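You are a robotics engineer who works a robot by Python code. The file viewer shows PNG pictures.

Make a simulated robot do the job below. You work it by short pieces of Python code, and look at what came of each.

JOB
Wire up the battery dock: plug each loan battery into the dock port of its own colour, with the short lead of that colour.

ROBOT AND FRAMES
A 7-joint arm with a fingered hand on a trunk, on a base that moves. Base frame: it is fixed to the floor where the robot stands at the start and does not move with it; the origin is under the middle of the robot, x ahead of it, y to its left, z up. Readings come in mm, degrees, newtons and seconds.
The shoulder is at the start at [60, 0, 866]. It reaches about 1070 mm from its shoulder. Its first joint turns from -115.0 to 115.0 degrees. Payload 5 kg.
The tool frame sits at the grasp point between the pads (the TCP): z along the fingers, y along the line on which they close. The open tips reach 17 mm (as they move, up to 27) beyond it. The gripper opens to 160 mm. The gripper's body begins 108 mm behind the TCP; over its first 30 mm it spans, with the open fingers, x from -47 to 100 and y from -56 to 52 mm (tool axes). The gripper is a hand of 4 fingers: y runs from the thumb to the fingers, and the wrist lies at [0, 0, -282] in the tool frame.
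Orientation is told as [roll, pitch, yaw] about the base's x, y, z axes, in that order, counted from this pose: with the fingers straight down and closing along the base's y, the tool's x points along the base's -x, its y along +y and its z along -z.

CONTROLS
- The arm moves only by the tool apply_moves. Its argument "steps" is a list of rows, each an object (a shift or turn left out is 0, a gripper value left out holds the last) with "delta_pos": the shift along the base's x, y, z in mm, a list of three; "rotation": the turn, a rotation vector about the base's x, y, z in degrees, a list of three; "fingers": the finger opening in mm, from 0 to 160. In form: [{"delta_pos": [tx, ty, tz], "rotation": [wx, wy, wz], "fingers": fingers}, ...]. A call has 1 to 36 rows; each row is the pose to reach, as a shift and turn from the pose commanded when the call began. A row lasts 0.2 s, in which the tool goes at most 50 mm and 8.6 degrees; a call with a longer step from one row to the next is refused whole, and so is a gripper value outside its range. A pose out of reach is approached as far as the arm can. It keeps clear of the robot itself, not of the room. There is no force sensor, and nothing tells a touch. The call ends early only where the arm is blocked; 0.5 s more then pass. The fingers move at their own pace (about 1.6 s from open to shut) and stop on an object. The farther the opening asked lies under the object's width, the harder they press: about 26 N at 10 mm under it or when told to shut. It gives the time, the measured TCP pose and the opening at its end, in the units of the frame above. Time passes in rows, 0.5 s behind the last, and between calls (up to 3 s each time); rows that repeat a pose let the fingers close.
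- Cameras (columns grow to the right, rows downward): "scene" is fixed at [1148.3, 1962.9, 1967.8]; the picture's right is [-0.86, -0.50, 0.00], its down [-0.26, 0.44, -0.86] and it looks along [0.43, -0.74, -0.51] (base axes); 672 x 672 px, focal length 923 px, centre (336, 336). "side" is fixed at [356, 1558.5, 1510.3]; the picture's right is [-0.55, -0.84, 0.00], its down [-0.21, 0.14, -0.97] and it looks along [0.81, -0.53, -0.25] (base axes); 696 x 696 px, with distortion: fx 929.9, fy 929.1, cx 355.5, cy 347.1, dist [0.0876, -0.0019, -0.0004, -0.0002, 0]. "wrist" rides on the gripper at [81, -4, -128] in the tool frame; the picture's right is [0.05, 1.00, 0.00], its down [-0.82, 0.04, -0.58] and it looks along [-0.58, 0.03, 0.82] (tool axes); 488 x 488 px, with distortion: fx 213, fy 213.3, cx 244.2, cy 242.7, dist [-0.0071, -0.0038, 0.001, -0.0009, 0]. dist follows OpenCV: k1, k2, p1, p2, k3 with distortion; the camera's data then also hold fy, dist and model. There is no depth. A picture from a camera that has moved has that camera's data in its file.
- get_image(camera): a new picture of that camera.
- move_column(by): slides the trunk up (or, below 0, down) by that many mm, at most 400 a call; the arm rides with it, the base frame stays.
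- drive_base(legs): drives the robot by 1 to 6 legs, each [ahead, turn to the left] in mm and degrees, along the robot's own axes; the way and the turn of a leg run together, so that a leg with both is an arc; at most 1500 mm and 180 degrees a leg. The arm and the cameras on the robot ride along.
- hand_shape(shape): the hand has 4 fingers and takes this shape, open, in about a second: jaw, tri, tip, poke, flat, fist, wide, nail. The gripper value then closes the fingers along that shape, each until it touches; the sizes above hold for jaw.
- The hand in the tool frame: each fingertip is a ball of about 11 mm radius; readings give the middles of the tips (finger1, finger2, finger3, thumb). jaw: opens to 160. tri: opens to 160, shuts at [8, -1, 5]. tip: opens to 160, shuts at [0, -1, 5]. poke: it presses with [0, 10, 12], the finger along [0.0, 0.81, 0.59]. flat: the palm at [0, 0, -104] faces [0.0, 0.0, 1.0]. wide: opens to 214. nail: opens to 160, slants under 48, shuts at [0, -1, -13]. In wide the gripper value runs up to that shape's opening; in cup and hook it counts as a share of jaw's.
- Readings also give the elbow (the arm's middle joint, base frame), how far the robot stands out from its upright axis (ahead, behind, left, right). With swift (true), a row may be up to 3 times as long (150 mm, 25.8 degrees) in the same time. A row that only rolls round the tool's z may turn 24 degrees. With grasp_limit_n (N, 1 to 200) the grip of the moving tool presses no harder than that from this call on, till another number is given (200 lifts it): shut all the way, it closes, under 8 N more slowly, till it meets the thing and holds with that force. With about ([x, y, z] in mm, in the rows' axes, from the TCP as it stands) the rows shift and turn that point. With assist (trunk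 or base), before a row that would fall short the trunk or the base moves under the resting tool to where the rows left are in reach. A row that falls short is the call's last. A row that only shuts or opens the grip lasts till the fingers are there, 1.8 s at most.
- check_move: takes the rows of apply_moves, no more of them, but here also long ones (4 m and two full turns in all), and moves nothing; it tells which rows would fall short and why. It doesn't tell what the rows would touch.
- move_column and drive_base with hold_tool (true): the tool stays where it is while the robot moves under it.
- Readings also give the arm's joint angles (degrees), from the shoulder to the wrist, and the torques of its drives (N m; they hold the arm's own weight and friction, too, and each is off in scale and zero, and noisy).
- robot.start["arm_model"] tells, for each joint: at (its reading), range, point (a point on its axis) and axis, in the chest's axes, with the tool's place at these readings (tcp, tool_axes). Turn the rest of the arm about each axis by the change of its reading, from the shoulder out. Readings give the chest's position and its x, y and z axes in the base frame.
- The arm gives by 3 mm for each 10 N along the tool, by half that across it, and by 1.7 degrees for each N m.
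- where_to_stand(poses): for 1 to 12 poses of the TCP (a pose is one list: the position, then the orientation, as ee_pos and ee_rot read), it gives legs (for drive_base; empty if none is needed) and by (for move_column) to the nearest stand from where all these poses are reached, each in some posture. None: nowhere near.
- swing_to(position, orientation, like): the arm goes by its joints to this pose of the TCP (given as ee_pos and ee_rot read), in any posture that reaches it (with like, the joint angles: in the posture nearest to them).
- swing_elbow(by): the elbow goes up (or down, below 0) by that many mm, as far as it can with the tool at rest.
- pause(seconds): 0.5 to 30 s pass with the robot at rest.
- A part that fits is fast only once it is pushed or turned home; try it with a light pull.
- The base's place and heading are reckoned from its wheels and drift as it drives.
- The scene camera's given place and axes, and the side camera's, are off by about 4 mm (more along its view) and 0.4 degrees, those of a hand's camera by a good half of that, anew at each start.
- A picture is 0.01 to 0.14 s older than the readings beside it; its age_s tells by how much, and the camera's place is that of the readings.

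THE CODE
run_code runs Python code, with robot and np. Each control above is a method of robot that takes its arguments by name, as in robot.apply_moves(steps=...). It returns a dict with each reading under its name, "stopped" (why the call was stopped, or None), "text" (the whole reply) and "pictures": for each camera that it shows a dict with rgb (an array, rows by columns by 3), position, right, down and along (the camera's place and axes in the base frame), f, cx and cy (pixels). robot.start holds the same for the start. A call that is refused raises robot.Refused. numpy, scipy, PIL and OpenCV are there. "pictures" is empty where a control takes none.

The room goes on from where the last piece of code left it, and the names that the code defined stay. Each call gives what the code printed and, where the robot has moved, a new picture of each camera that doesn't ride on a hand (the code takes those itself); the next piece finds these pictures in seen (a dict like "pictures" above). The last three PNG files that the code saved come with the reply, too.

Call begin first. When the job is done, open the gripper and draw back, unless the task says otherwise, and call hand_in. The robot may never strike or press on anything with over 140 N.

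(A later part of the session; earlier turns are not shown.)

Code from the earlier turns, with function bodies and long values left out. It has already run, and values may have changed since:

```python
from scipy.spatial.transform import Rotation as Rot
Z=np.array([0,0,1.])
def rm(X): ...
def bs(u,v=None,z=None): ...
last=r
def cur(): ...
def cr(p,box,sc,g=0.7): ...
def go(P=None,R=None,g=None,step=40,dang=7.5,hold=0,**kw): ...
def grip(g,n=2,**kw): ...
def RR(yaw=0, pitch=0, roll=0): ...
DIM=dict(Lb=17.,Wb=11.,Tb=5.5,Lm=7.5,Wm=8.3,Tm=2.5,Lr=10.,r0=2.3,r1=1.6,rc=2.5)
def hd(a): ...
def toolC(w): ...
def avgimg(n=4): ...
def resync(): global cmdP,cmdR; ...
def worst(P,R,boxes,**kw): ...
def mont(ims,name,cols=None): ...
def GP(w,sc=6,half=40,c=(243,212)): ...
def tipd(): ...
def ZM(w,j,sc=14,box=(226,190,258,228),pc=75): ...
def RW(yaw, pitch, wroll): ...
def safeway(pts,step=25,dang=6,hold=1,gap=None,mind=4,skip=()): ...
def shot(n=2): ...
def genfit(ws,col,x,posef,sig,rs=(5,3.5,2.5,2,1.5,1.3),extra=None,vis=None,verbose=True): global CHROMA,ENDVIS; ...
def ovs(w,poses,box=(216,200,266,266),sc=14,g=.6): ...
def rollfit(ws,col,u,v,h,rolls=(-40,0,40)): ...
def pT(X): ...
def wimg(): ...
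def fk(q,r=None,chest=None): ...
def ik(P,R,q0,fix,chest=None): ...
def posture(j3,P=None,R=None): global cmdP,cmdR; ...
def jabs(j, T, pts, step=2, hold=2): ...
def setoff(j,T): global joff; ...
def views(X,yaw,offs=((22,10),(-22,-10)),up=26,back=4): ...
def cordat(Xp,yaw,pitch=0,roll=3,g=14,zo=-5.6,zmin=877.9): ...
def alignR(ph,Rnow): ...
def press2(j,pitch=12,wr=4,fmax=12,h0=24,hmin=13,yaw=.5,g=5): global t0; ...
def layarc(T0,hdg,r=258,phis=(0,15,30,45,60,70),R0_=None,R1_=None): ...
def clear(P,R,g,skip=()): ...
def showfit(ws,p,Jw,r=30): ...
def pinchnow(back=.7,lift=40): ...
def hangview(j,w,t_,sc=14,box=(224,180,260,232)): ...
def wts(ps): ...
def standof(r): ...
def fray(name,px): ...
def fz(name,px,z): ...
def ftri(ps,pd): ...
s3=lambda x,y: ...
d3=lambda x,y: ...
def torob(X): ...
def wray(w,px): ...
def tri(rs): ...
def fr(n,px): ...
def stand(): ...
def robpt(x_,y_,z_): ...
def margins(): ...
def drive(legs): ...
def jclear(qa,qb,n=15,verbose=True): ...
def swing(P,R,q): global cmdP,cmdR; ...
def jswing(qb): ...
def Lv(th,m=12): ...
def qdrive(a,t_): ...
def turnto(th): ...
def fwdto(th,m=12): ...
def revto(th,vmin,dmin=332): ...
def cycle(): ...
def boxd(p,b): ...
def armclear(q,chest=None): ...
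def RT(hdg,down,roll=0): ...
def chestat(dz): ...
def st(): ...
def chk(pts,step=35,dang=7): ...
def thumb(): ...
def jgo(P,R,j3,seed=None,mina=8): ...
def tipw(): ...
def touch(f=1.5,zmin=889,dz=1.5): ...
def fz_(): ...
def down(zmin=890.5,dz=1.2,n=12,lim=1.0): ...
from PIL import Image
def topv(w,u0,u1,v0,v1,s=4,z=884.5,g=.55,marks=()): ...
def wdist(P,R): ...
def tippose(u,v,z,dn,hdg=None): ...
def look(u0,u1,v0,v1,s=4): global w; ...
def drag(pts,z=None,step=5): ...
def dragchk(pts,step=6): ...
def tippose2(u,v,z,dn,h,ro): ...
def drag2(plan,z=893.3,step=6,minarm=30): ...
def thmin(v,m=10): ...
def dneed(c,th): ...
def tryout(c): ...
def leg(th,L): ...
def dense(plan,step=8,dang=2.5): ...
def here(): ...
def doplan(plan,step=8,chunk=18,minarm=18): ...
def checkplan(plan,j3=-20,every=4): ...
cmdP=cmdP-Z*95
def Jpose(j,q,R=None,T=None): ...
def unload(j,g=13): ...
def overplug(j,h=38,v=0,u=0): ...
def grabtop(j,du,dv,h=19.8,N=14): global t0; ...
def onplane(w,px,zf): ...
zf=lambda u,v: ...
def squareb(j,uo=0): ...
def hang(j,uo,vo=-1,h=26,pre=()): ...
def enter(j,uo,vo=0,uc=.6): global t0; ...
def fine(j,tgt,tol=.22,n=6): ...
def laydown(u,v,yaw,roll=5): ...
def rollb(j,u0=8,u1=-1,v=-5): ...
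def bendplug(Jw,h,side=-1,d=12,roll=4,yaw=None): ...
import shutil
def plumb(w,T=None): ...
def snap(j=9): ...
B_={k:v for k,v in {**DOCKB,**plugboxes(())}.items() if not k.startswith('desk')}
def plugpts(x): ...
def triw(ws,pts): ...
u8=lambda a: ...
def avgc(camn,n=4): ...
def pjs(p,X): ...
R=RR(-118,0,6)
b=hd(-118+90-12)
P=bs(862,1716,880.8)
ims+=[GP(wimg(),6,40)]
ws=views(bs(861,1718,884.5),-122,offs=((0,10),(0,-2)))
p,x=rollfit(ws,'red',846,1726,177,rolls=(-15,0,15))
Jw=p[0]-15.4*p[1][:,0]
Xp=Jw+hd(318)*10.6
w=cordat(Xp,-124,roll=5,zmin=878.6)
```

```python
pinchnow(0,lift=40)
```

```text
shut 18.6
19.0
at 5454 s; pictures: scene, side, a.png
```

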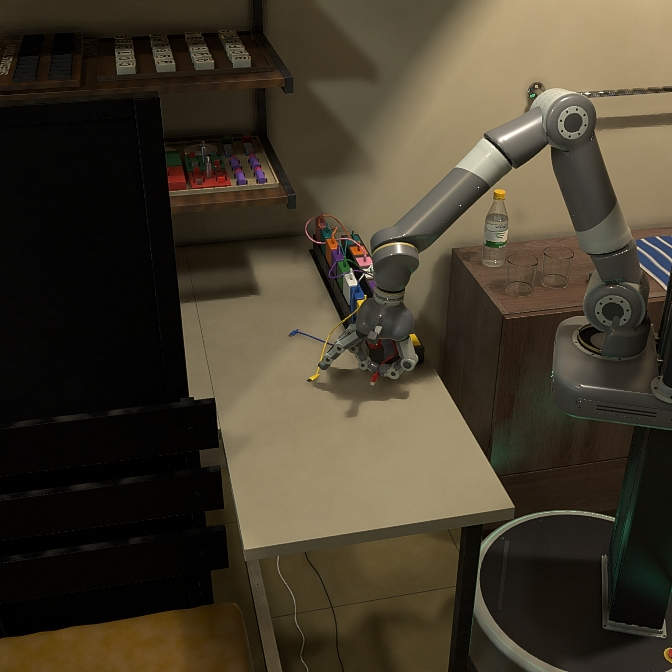

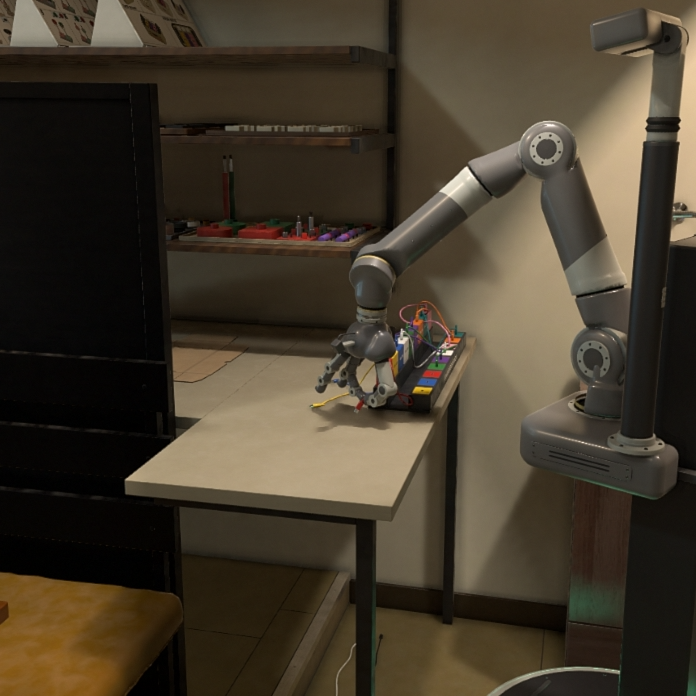

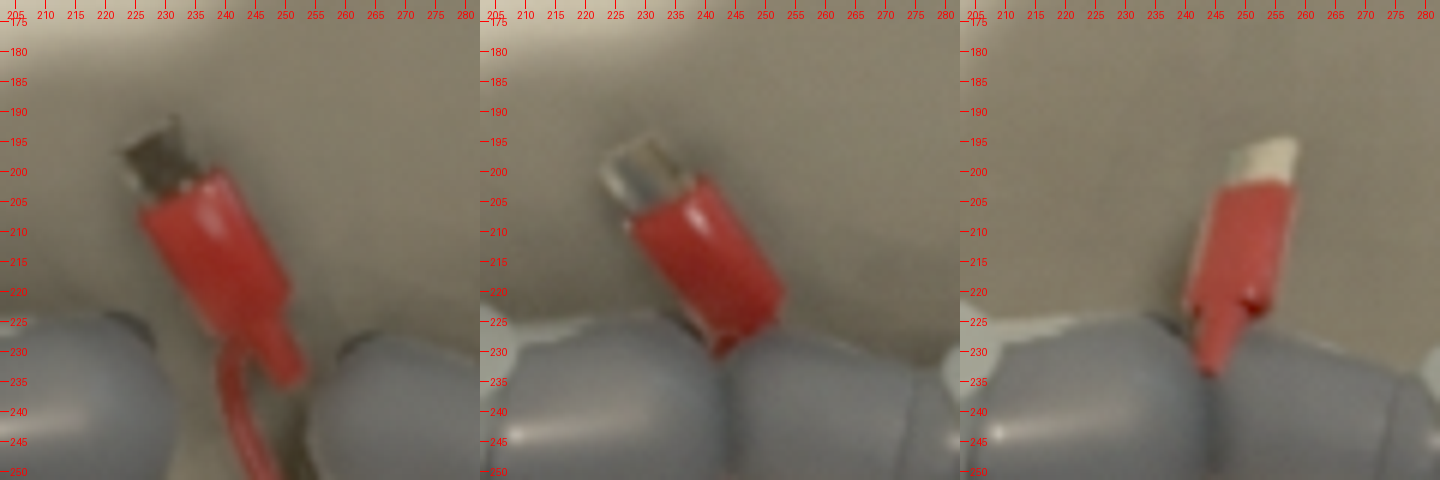

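```python
ims=[]
for pt in (0,22):
    safeway([(bs(858,1716,925),RR(-112,pt,6))],step=5,dang=3,hold=3);w=avgimg(3);ims.append(GP(w,9,32))
s1=avgc('side',3);c=pjs(s1,cur()[0]).astype(int);ims.append(cr(u8(s1['rgb']),(335,385,385,435),11,.6))
mont(ims,'a.png');print(tipd())
```

```text
min dock ('bats', 26.7, [-30, 57, -72]) [ 860.72 1718.69  919.88] furn ('panel', 257.0, [30, 124, -14]) [ 858. 1716.  925.]
min dock ('bats', 41.5, [-30, 57, -72]) [ 858. 1716.  925.] furn ('panel', 252.4, [30, 124, -14]) [ 858. 1716.  925.]
19.0
at 5458 s; pictures: scene, side, a.png
```

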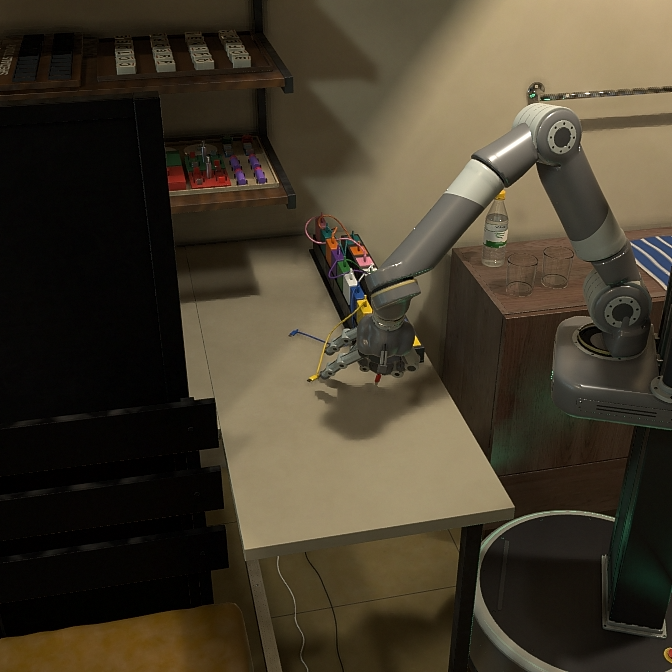

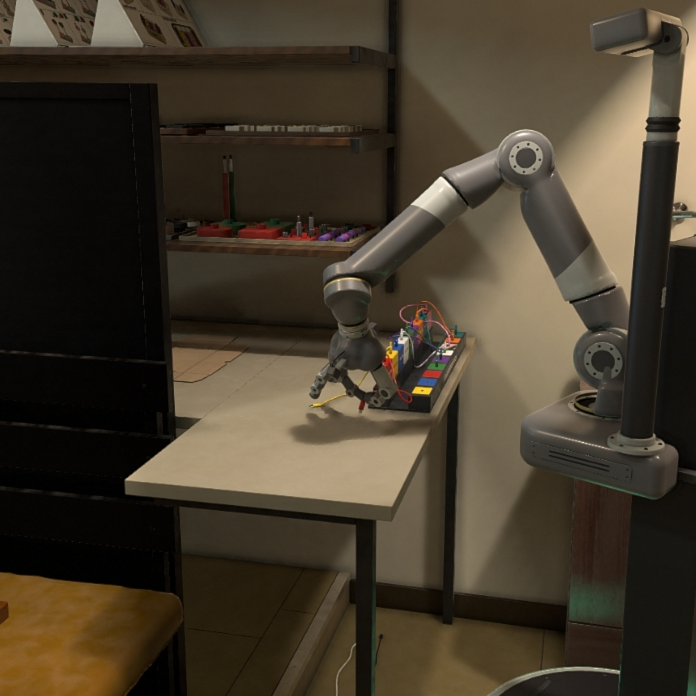

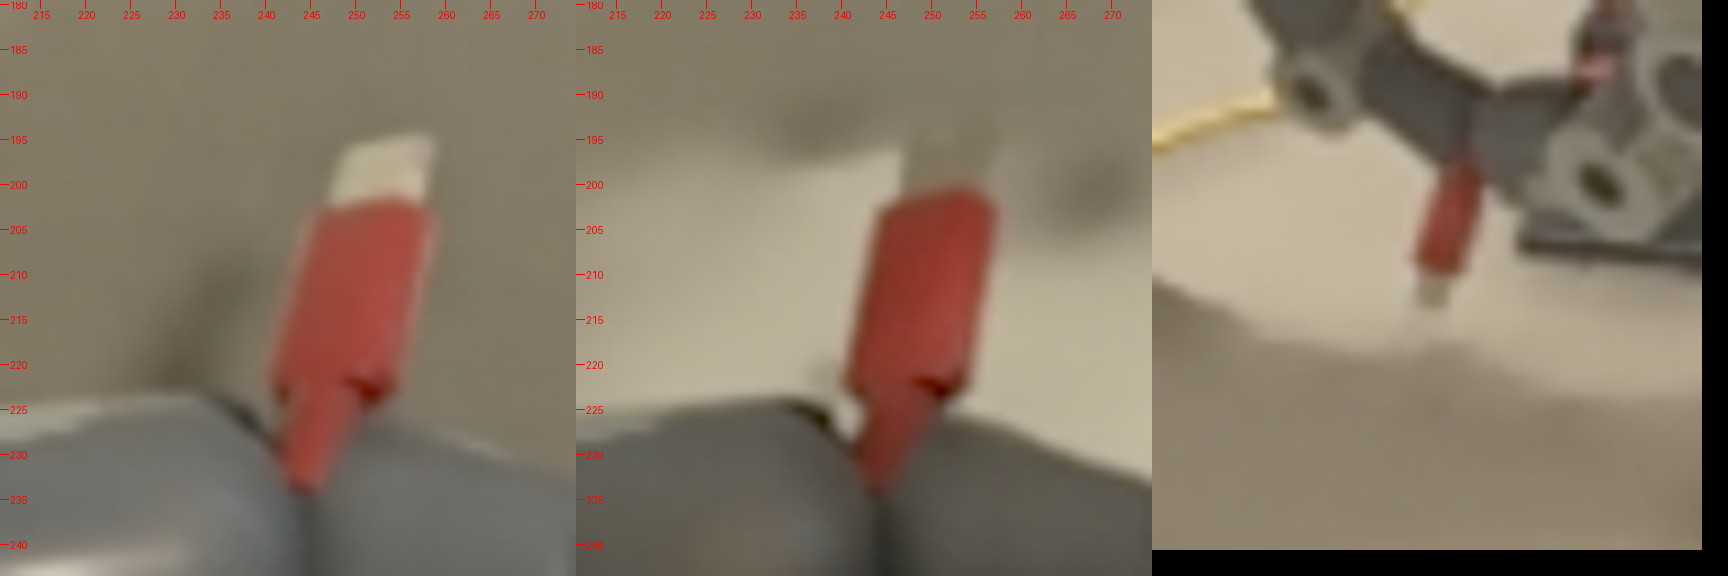

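```python
def handpose(w):
    Pm,Rm=toolC(w)
    def f(x):
        Rl=Rot.from_euler('ZYX',[x[4],-x[3],x[5]],degrees=True).as_matrix()   # x3: dip toward +z, x4: turn toward +y
        Rw=Rm@Rl;J=Pm+Rm@np.array(x[:3]);return J+Rw[:,0]*7.7,Rw
    return f
print(DIM)
```

```text
{'Lb': 15.4, 'Wb': 10.3, 'Tb': 6.0, 'Lm': 7.7, 'Wm': 8.2, 'Tm': 2.5, 'Lr': 9.8, 'r0': 2.9, 'r1': 2.2, 'rc': 2.6}
at 5458 s; pictures: none, as the robot has not moved
```

```python
def handpose(w):
    Pm,Rm=toolC(w)
    def f(x):
        Rl=Rot.from_euler('ZYX',[x[4],-x[3],x[5]],degrees=True).as_matrix()
        Rw=Rm@Rl;J=Pm+Rm@np.array(x[:3]);return J+Rw[:,0]*15.4,Rw
    return f
def handfit(w,col,x0,zj=-4.3):
    res=[genfit([w],col,[x0[0],x0[1],zj,x0[2],x0[3],r],handpose(w),[10,10,.3,30,30,40],rs=(3.5,2.5,2,1.5,1.3)) for r in (-25,0,25)]
    return max(res,key=lambda t:t[2])[:2]
p,x=handfit(w,'red',(10,2,38,12));print(np.round(x,1))
mont([ovs(w,[p],box=(224,184,272,244),sc=12,g=.7)],'a.png')
for pt in (22,35,45):
  for yw in (.5,):
    P_,R_=Jpose(2,(0,0,20),R=RW(yw,pt,6),T=np.array([10,2,-4.3]));print(pt,worst(P_,R_,B_,gap=2,shut=True,shape='nail'))
```

```text
fit [ 10.73   2.08  -4.24  62.74  18.59 -58.83] 59.7
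fit [ 10.7    2.06  -4.24  62.09  18.36 -58.85] 60.5
fit [ 10.16   2.16  -4.22 -11.04   4.77  49.01] 51.5
[ 10.7   2.1  -4.2  62.1  18.4 -58.9]
22 ('bar', 3.8, [30, 100, 4])
35 ('bar', 0.8, [30, 100, 4])
45 ('bar', -1.0, [30, 100, 4])
at 5458 s; pictures: a.png
```

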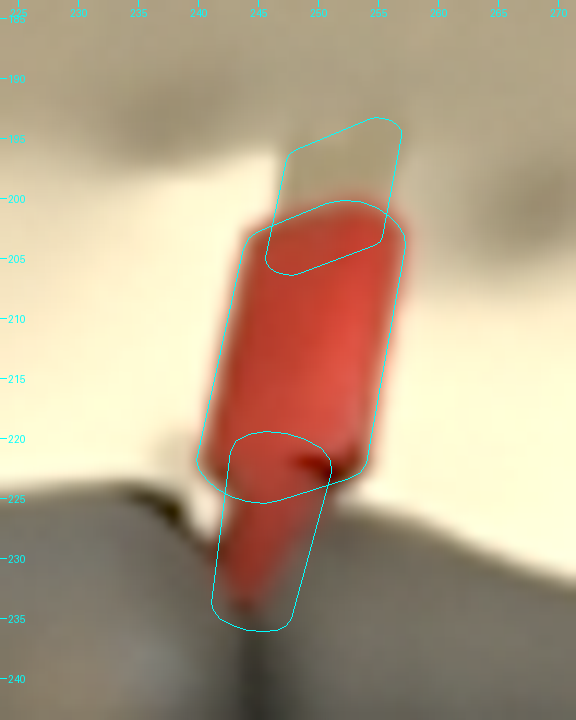

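```python
JT=np.array([10.7,2.,-4.2]);Rpt=RW(.5,24,6)
way=[(bs(866,1700,985),RR(-100,15,6)),(bs(900,1668,1025),RR(-60,15,6)),(bs(985,1640,1035),RR(-15,18,6))]
safeway(way,step=10,dang=4,hold=2);w=shot(2);ims=[cr(u8(w['rgb']),(64,104,424,464),2.4,.7)];print(tipd());st()
s1=avgc('side',2);ims.append(cr(u8(s1['rgb']),(340,290,480,430),6,.6));mont(ims,'a.png')
```

```text
min dock ('bats', 59.2, [0, 26, -10]) [ 935.42 1656.33 1029.17] furn ('panel', 253.9, [30, 124, -14]) [ 859.14 1713.71  933.57]
19.0
[   8.1   -6.5    3.1  125.8    1.5   53.3 -129.8] elbow [ 806. 1236. 1459.] arm (np.float64(186.0), 'wrist', 'cords') chest 1070.2
at 5465 s; pictures: scene, side, a.png
```

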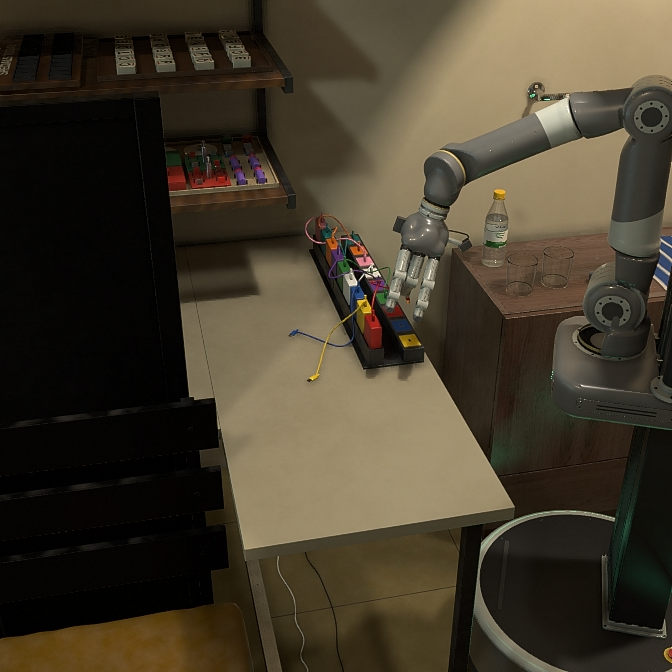

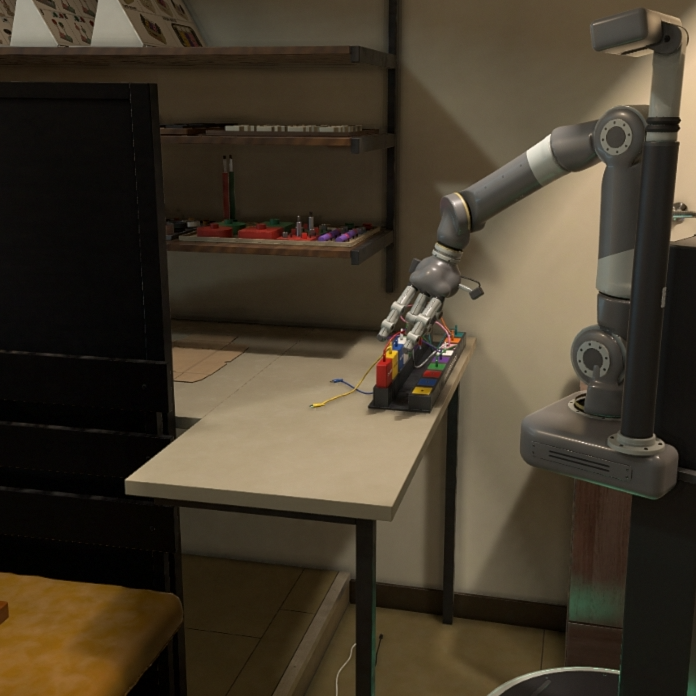

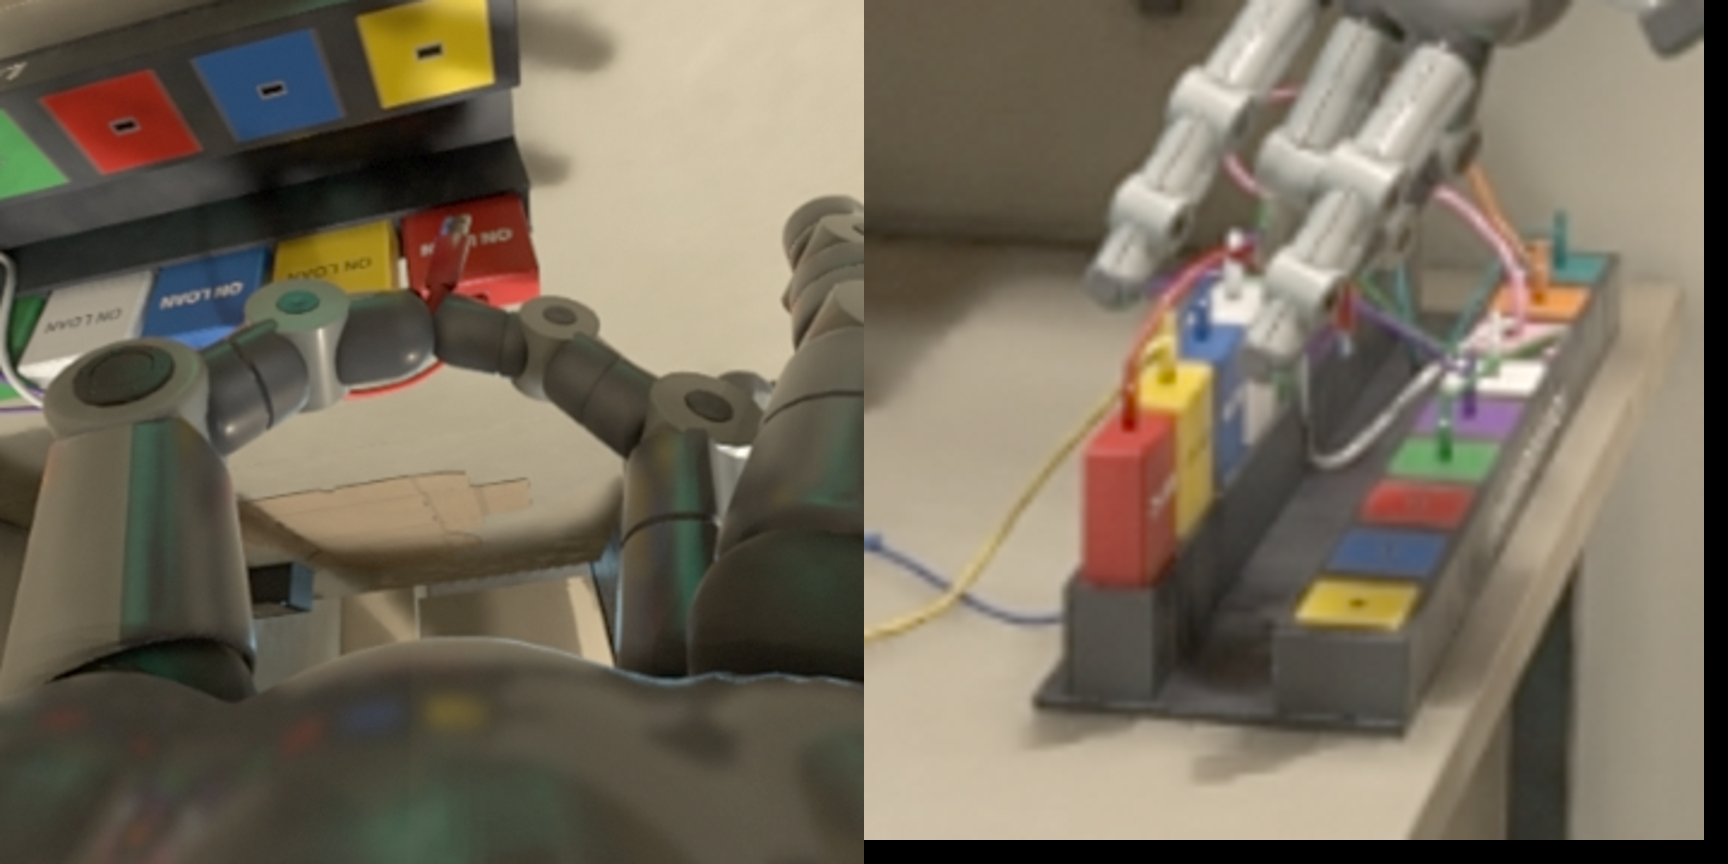

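```python
way=[Jpose(2,(-40,0,90),R=RW(-3,22,6),T=JT),Jpose(2,(0,-14,46),R=Rpt,T=JT)]
if chk(way):
    safeway(way,step=8,dang=3,hold=2,skip=(2,));st();w=shot(3);ims=[cr(u8(w['rgb']),(64,104,424,464),2.4,.7)];print(tipd())
    s1=avgc('side',2);ims.append(cr(u8(s1['rgb']),(340,290,480,430),6,.6));mont(ims,'a.png')
```

```text
5 True 
min dock ('bar', 29.7, [30, 100, 4]) [1107.31 1620.06  967.  ] furn ('bracket', 212.6, [-20, -26, -125]) [1072.78 1631.9  1005.09]
[  43.6    8.7   19.6  122.    16.7   49.2 -173.1] elbow [ 894. 1283. 1444.] arm (np.float64(68.8), 'wrist', 'cords') chest 1068.2
19.0
at 5470 s; pictures: scene, side, a.png
```

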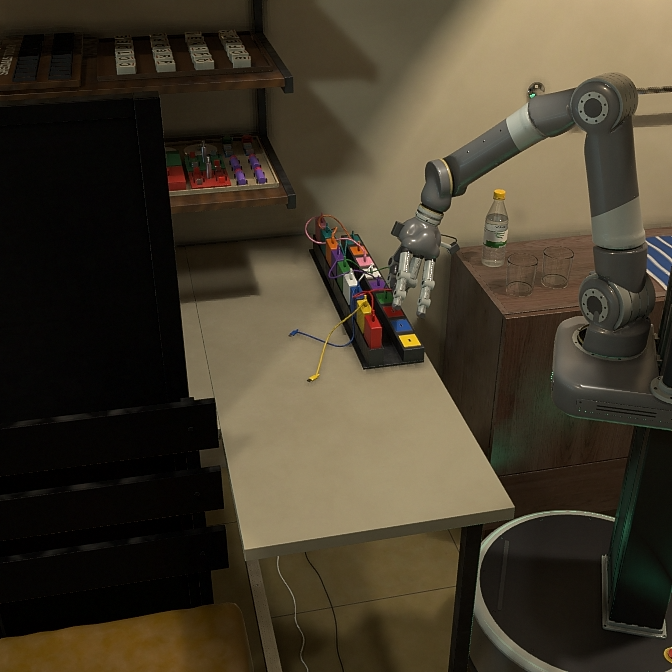

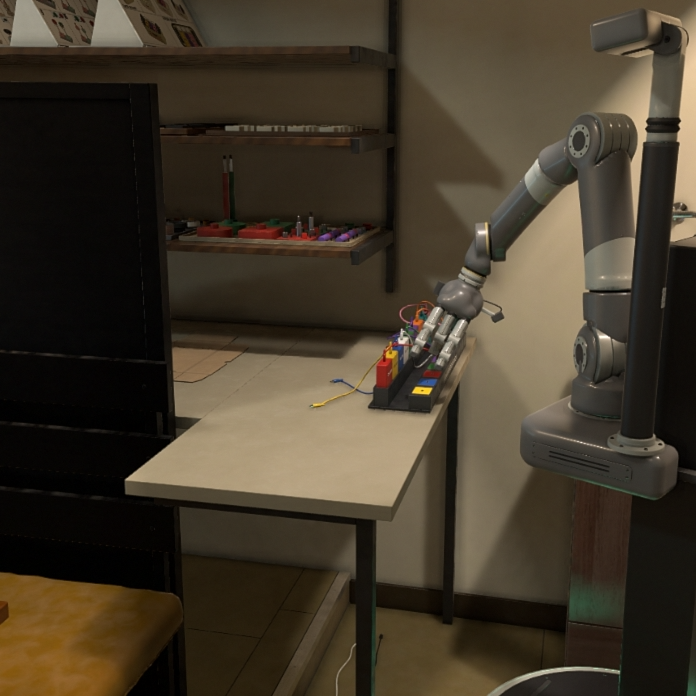

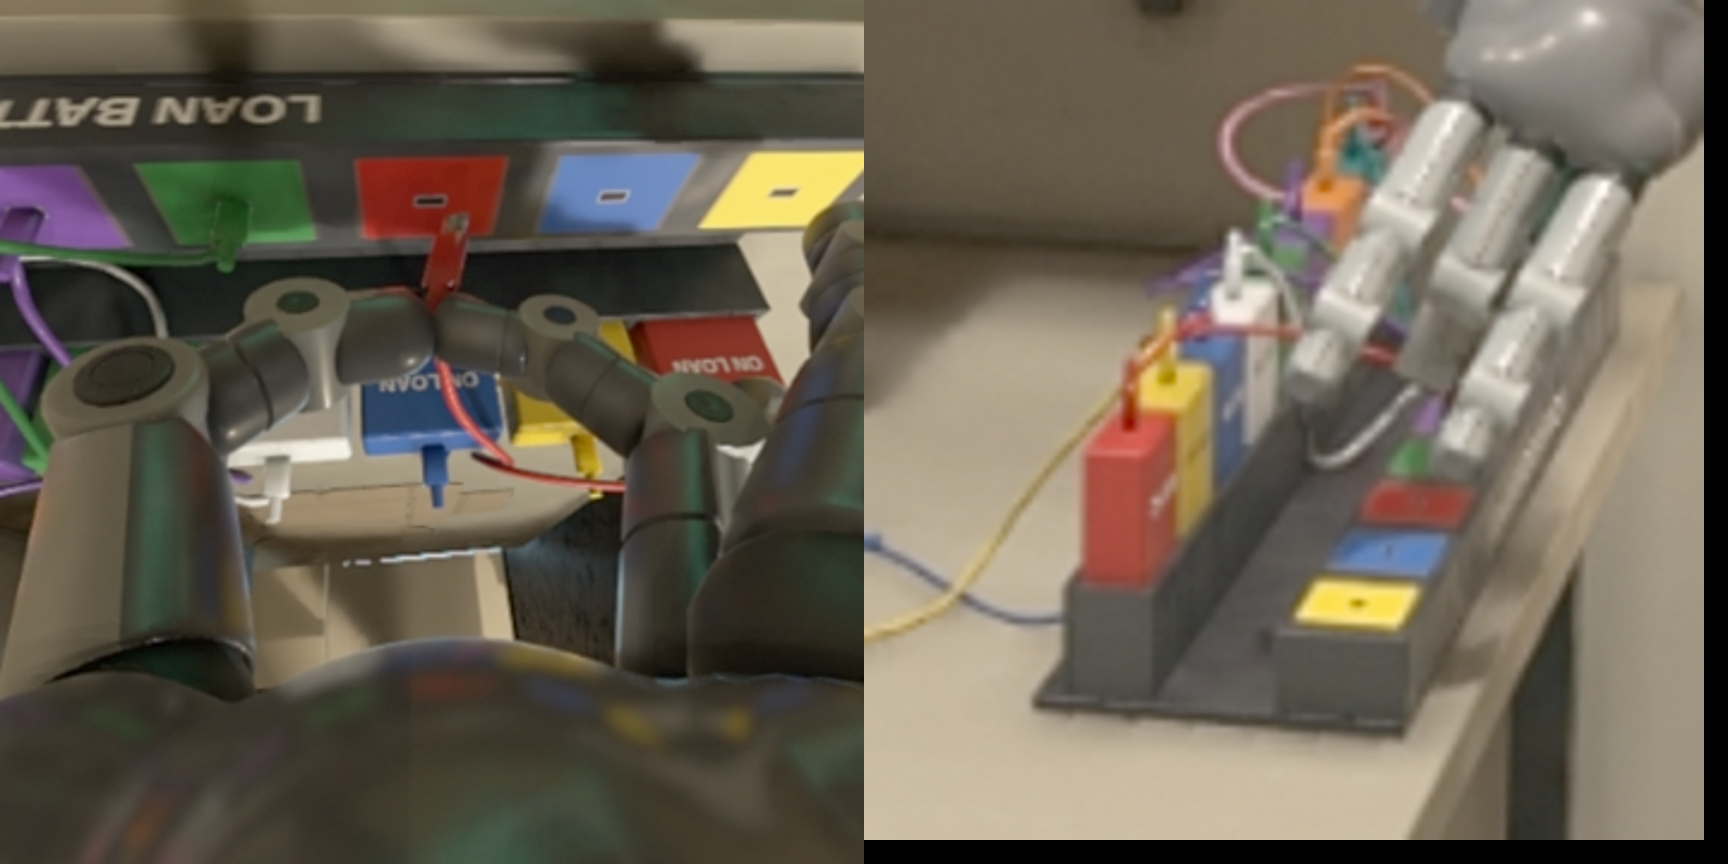

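```python
q0=np.array(last['joint angles'])
for pt in (24,30):
  P_,R_=Jpose(2,(0,0,22),R=RW(.5,pt,6),T=JT)
  for a3 in (0,20,35,50):
    q=q0.copy()
    for a in np.linspace(q[2],a3,5): q,c=ik(P_,R_,q,a)
    print(pt,a3,q.round(0),round(c,2),rm(fk(q)[2][3]).round(0))
print([j_['range'] for j_ in robot.start['arm_model']['joints']] if 'joints' in robot.start['arm_model'] else robot.start['arm_model'].keys())
p,x=handfit(w,'red',(10.7,2,60,15));print(np.round(x,1));mont([ovs(w,[p],box=(224,176,272,244),sc=12,g=.7)],'a.png')
```

```text
24 0 [  24.   11.   -0.  122.   23.   47. -177.] 0.0 [ 898. 1315. 1440.]
24 20 [  42.   12.   20.  122.   18.   45. -171.] 0.0 [ 914. 1297. 1439.]
24 35 [  55.   14.   35.  122.   12.   43. -166.] 0.0 [ 928. 1281. 1437.]
24 50 [  68.   17.   50.  122.    4.   41. -158.] 0.0 [ 948. 1261. 1432.]
30 0 [  26.   10.    0.  126.   35.   45. -188.] 0.0 [ 896. 1307. 1442.]
30 20 [  45.   11.   20.  126.   30.   42. -183.] 0.0 [ 910. 1290. 1441.]
30 35 [  59.   12.   35.  126.   26.   40. -179.] 0.0 [ 923. 1274. 1439.]
30 50 [  72.   15.   50.  126.   19.   37. -171.] 0.0 [ 941. 1254. 1434.]
dict_keys(['at', 'range', 'point', 'axis', 'slides', 'tcp', 'tool_axes'])
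fit [ 10.65   1.74  -4.3   60.49  25.02 -44.21] 40.0
fit [10.96  1.53 -4.29 61.74 28.67 17.02] 32.9
fit [11.05  1.39 -4.23 62.07 28.38 28.06] 34.3
[ 10.6   1.7  -4.3  60.5  25.  -44.2]
at 5470 s; pictures: a.png
```

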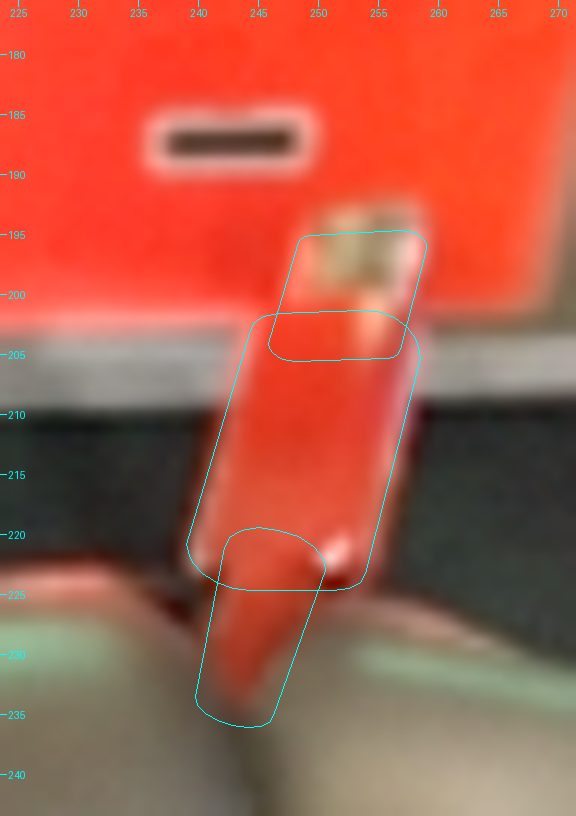

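```python
go(cmdP+Z*12,step=5,hold=1);posture(48);resync();st()
safeway([Jpose(2,(0,-14,40),R=Rpt,T=JT)],step=5,dang=3,hold=2,skip=(2,));setoff(2,JT);ims=[]
BX=(220,176,268,240)
for pts in ([(3,-14,26)],[(3,-13,22.5),(3,-5,20.5)],[(2,5,17.5),(1,9,15.5)]):
    w,t_=jabs(2,JT,pts,step=1.5);print(t_,tipd());ims.append(ZM(w,2,9,BX,pc=90))
mont(ims,'a.png')
```

```text
like [  70.   10.   48.  121.    9.   49. -165.] 0.0 elbow [ 907. 1261. 1444.]
None [66.3, 9.6, 44.1, 121.3, 10.2, 49.2, -166.9] [ 0.25 -0.35  0.5 ]
[  66.3    9.6   44.1  121.3   10.2   49.2 -166.9] elbow [ 902. 1265. 1447.] arm (np.float64(80.1), 'wrist', 'cords') chest 1068.4
min dock ('bar', 23.8, [30, 100, 4]) [1107.31 1620.06  961.  ] furn ('bracket', 214.0, [-52, 0, -137]) [1107.99 1620.69  974.58]
joff [ 0.37 -0.35 -0.33] [ -0.38 -13.65  40.28]
[  2.53 -14.69  25.05] 19.0
[ 3.38 -5.4  19.72] 18.8
[ 0.59  8.88 14.66] 19.700000000000003
at 5482 s; pictures: scene, side, a.png
```

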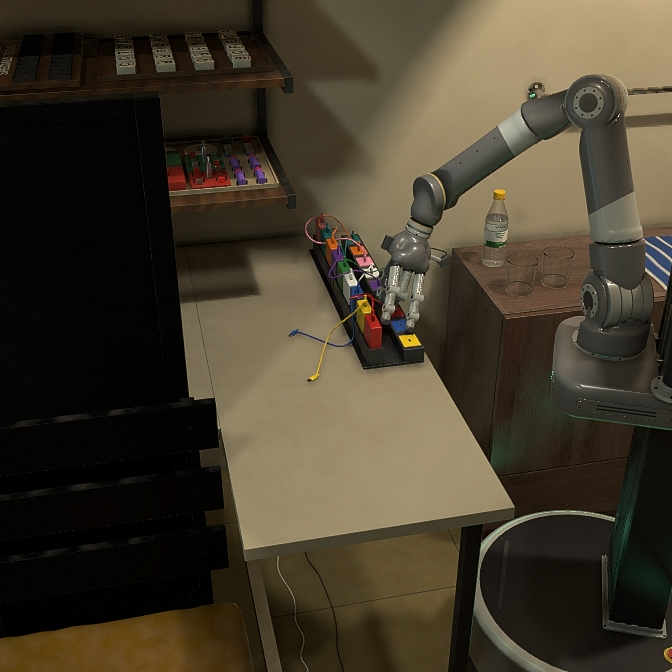

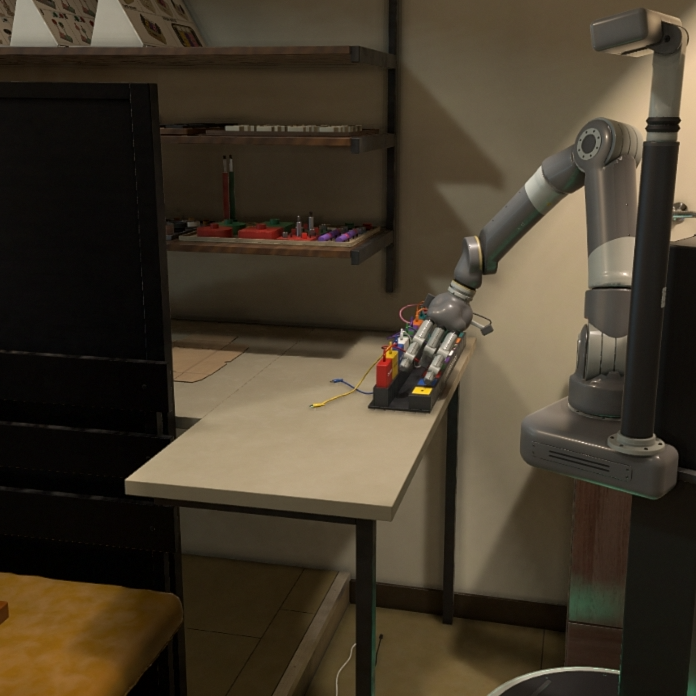

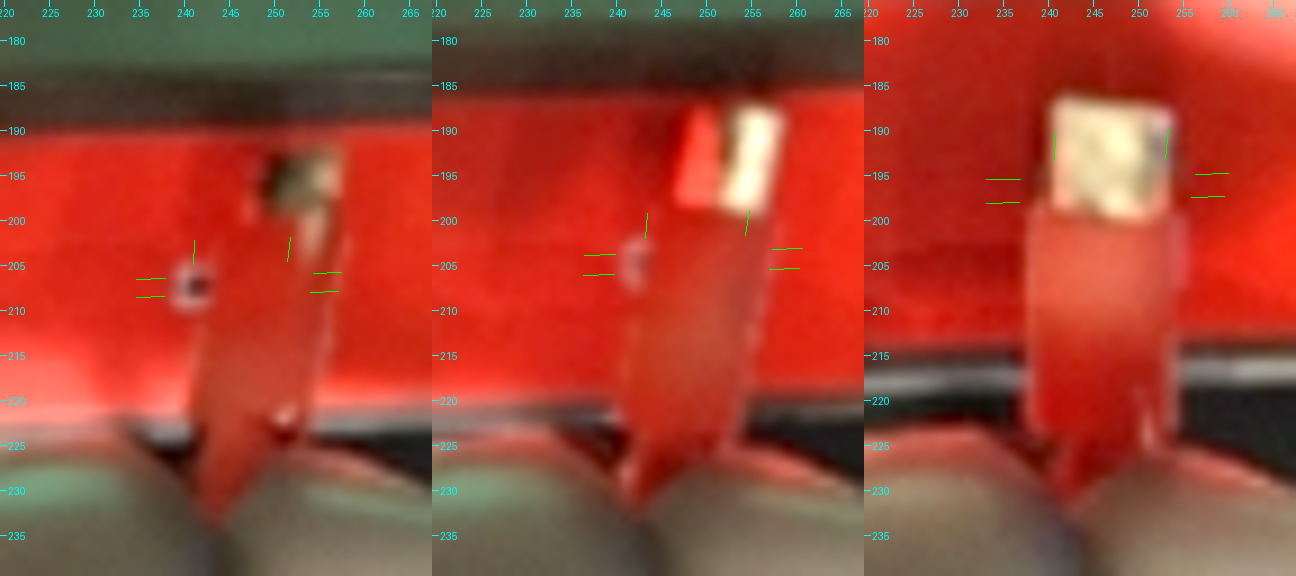

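```python
ims=[]
for pts in ([(.6,5,18.6),(.5,0,21.6)],[(.5,-5,23.2),(.5,-9,23.6)],[(.5,-9,27),(0,-1,27)]):
    w,t_=jabs(2,JT,pts,step=1.2,hold=3);print(t_,tipd());w=shot(3);ims.append(ZM(w,2,9,BX,pc=90))
p,x=handfit(w,'red',(10.7,2,62,5));ims.append(ovs(w,[p],box=BX,sc=9,g=.7))
mont(ims,'a.png')
```

```text
[ 0.67 -0.35 20.95] 19.700000000000003
[ 0.07 -8.97 22.8 ] 19.700000000000003
[ 0.53 -1.5  27.45] 19.3
fit [ 10.29   1.01  -4.42  67.17 -11.85   4.78] 30.2
fit [  9.63   1.13  -4.4   59.72 -11.83   6.43] 37.8
fit [ 9.65  0.68 -4.38 60.17 -7.64  2.75] 40.2
at 5490 s; pictures: scene, side, a.png
```

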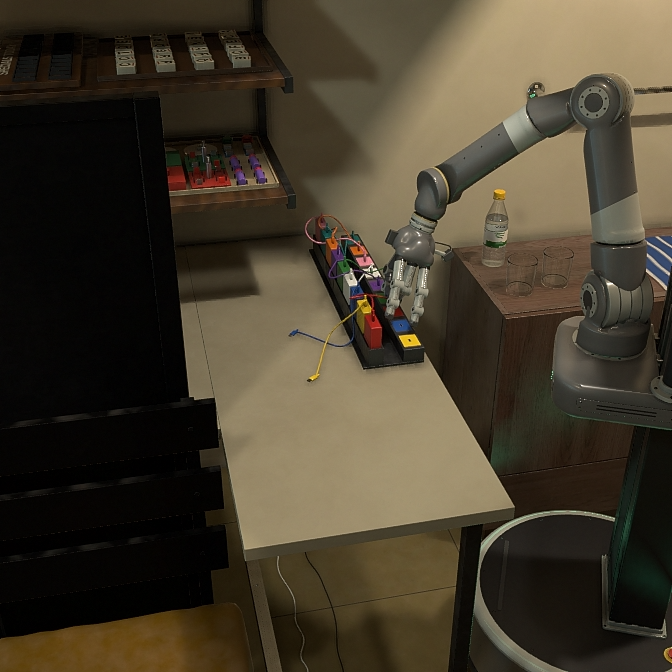

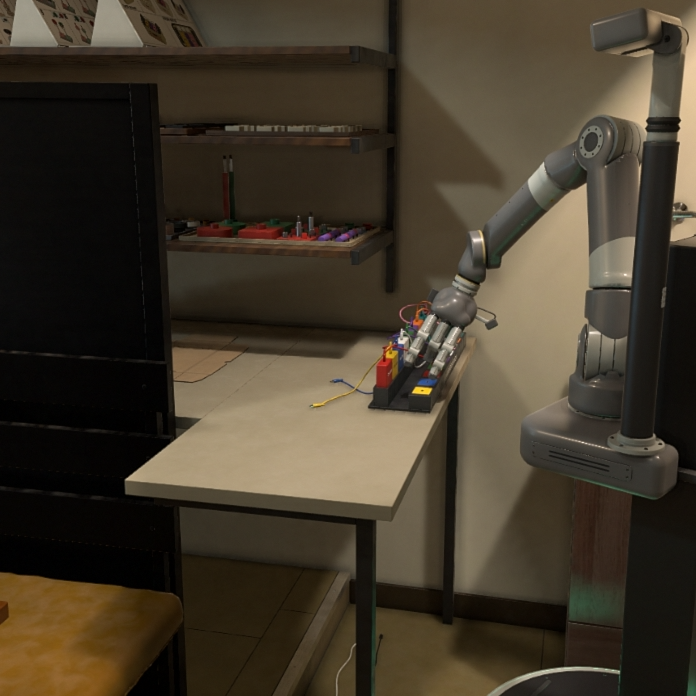

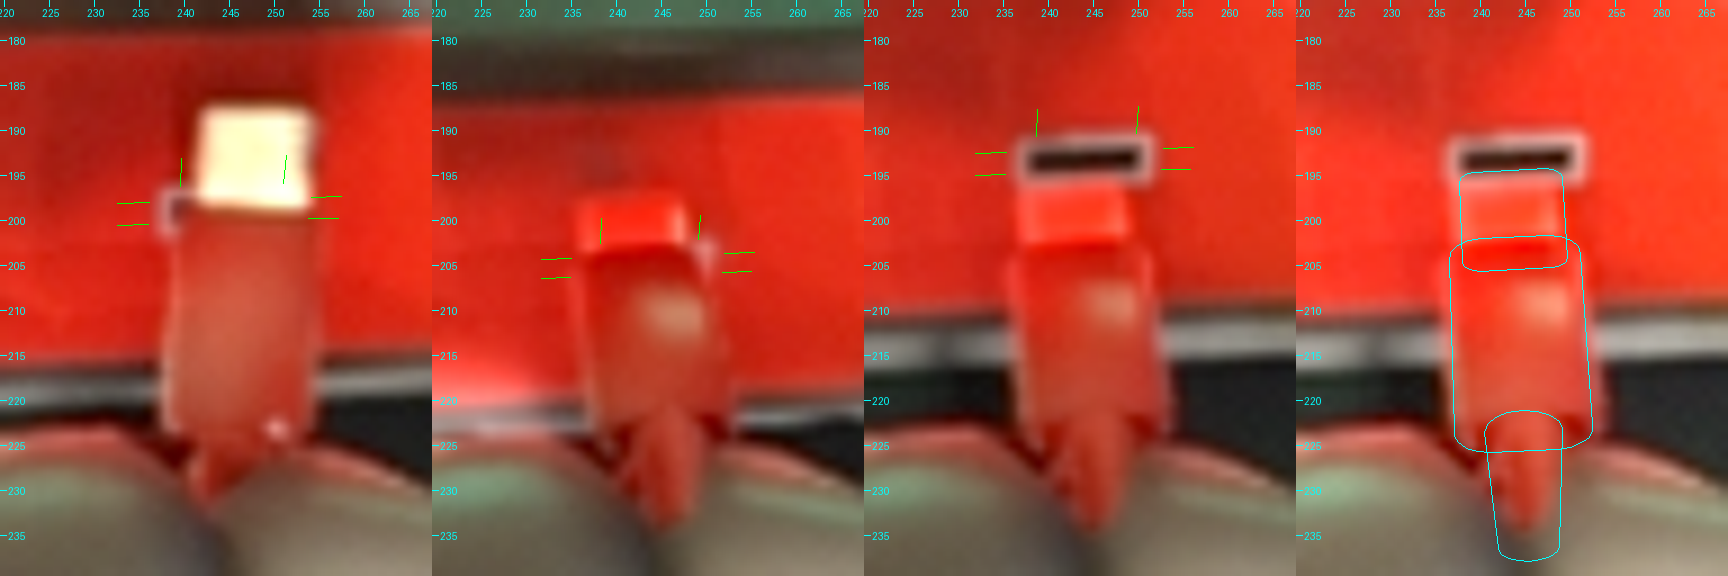

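```python
JT=np.array([10.4,1.0,-4.2])
mont(hang(2,.3,-.7,25.5),'a.png')
```

```text
[ 0.69 -0.98 25.24]
at 5492 s; pictures: scene, side, a.png
```

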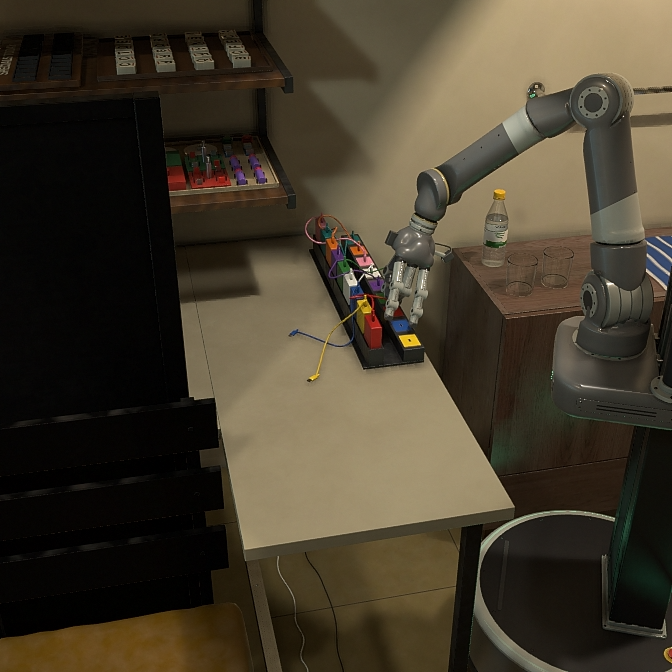

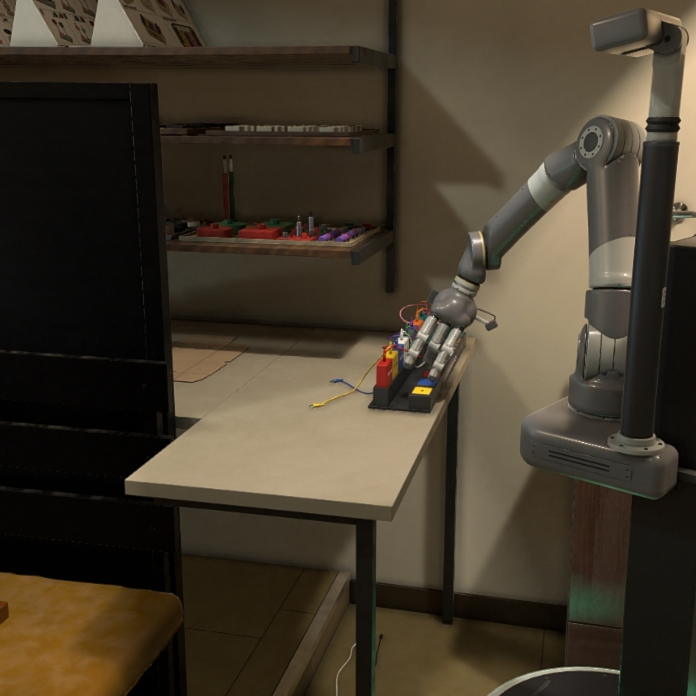

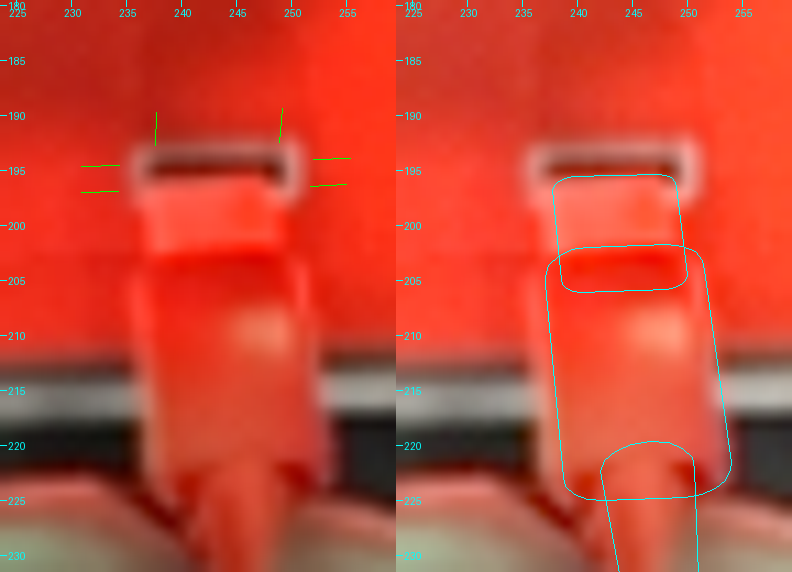

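```python
enter(2,.1,-.4,uc=.4)
```

```text
[ 0.26 -1.77 21.81]
[-0.76 -0.29 20.44]
[-0.71 -0.56 20.32] [ 1.33 -1.46 -2.38] 19.200000000000003
[-0.23 -0.09 19.81] [ 2.76 -1.83 -4.36] 19.200000000000003
at 5498 s; pictures: scene, side, a.png
```

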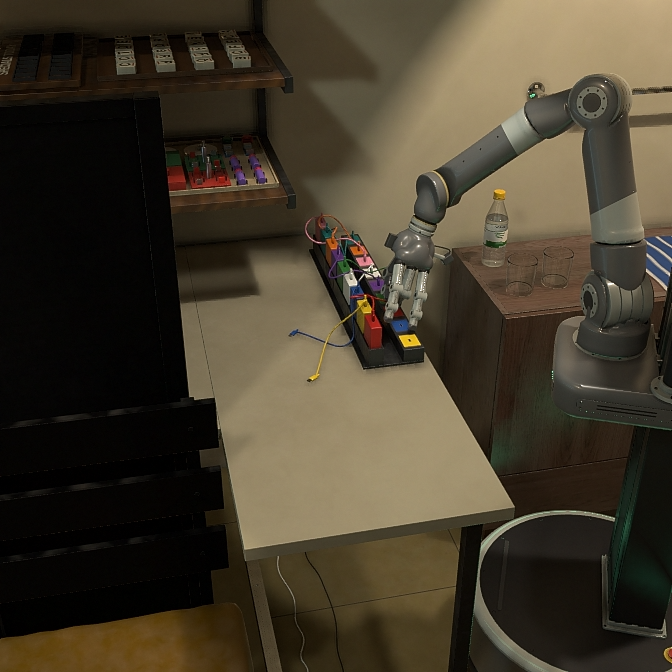

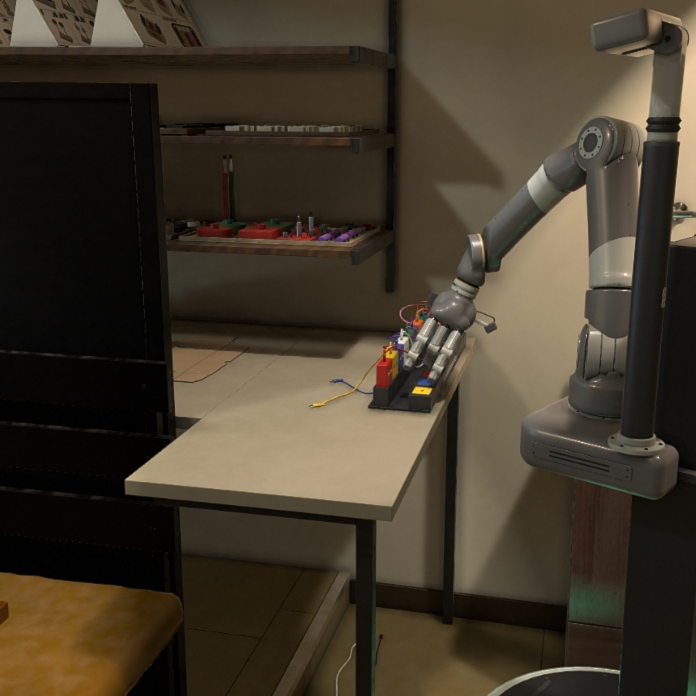

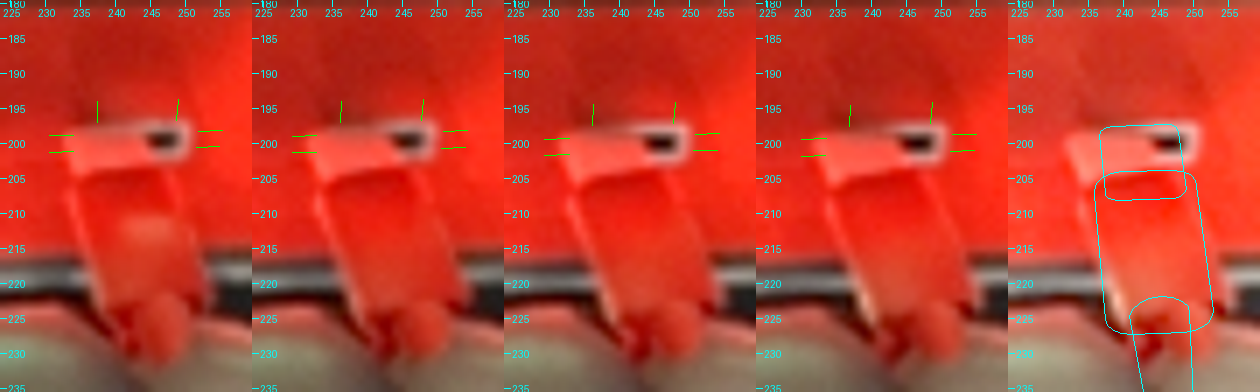

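```python
resync();ims=hang(2,-.5,0,26,pre=[(-.5,0,24)]);w=shot(3)
p,x=handfit(w,'red',(10.4,1,66,-5));ims.append(ovs(w,[p],box=(224,180,260,232),sc=11,g=.7));mont(ims,'a.png')
```

```text
[ 0.66 -0.8  23.05]
fit [ 9.14  1.02 -4.32 55.77 -7.95 -2.9 ] 54.4
fit [ 8.49  1.09 -4.32 52.62 -7.99 -8.59] 48.5
fit [ 9.18  1.02 -4.33 56.4  -7.88  3.17] 54.7
at 5500 s; pictures: scene, side, a.png
```

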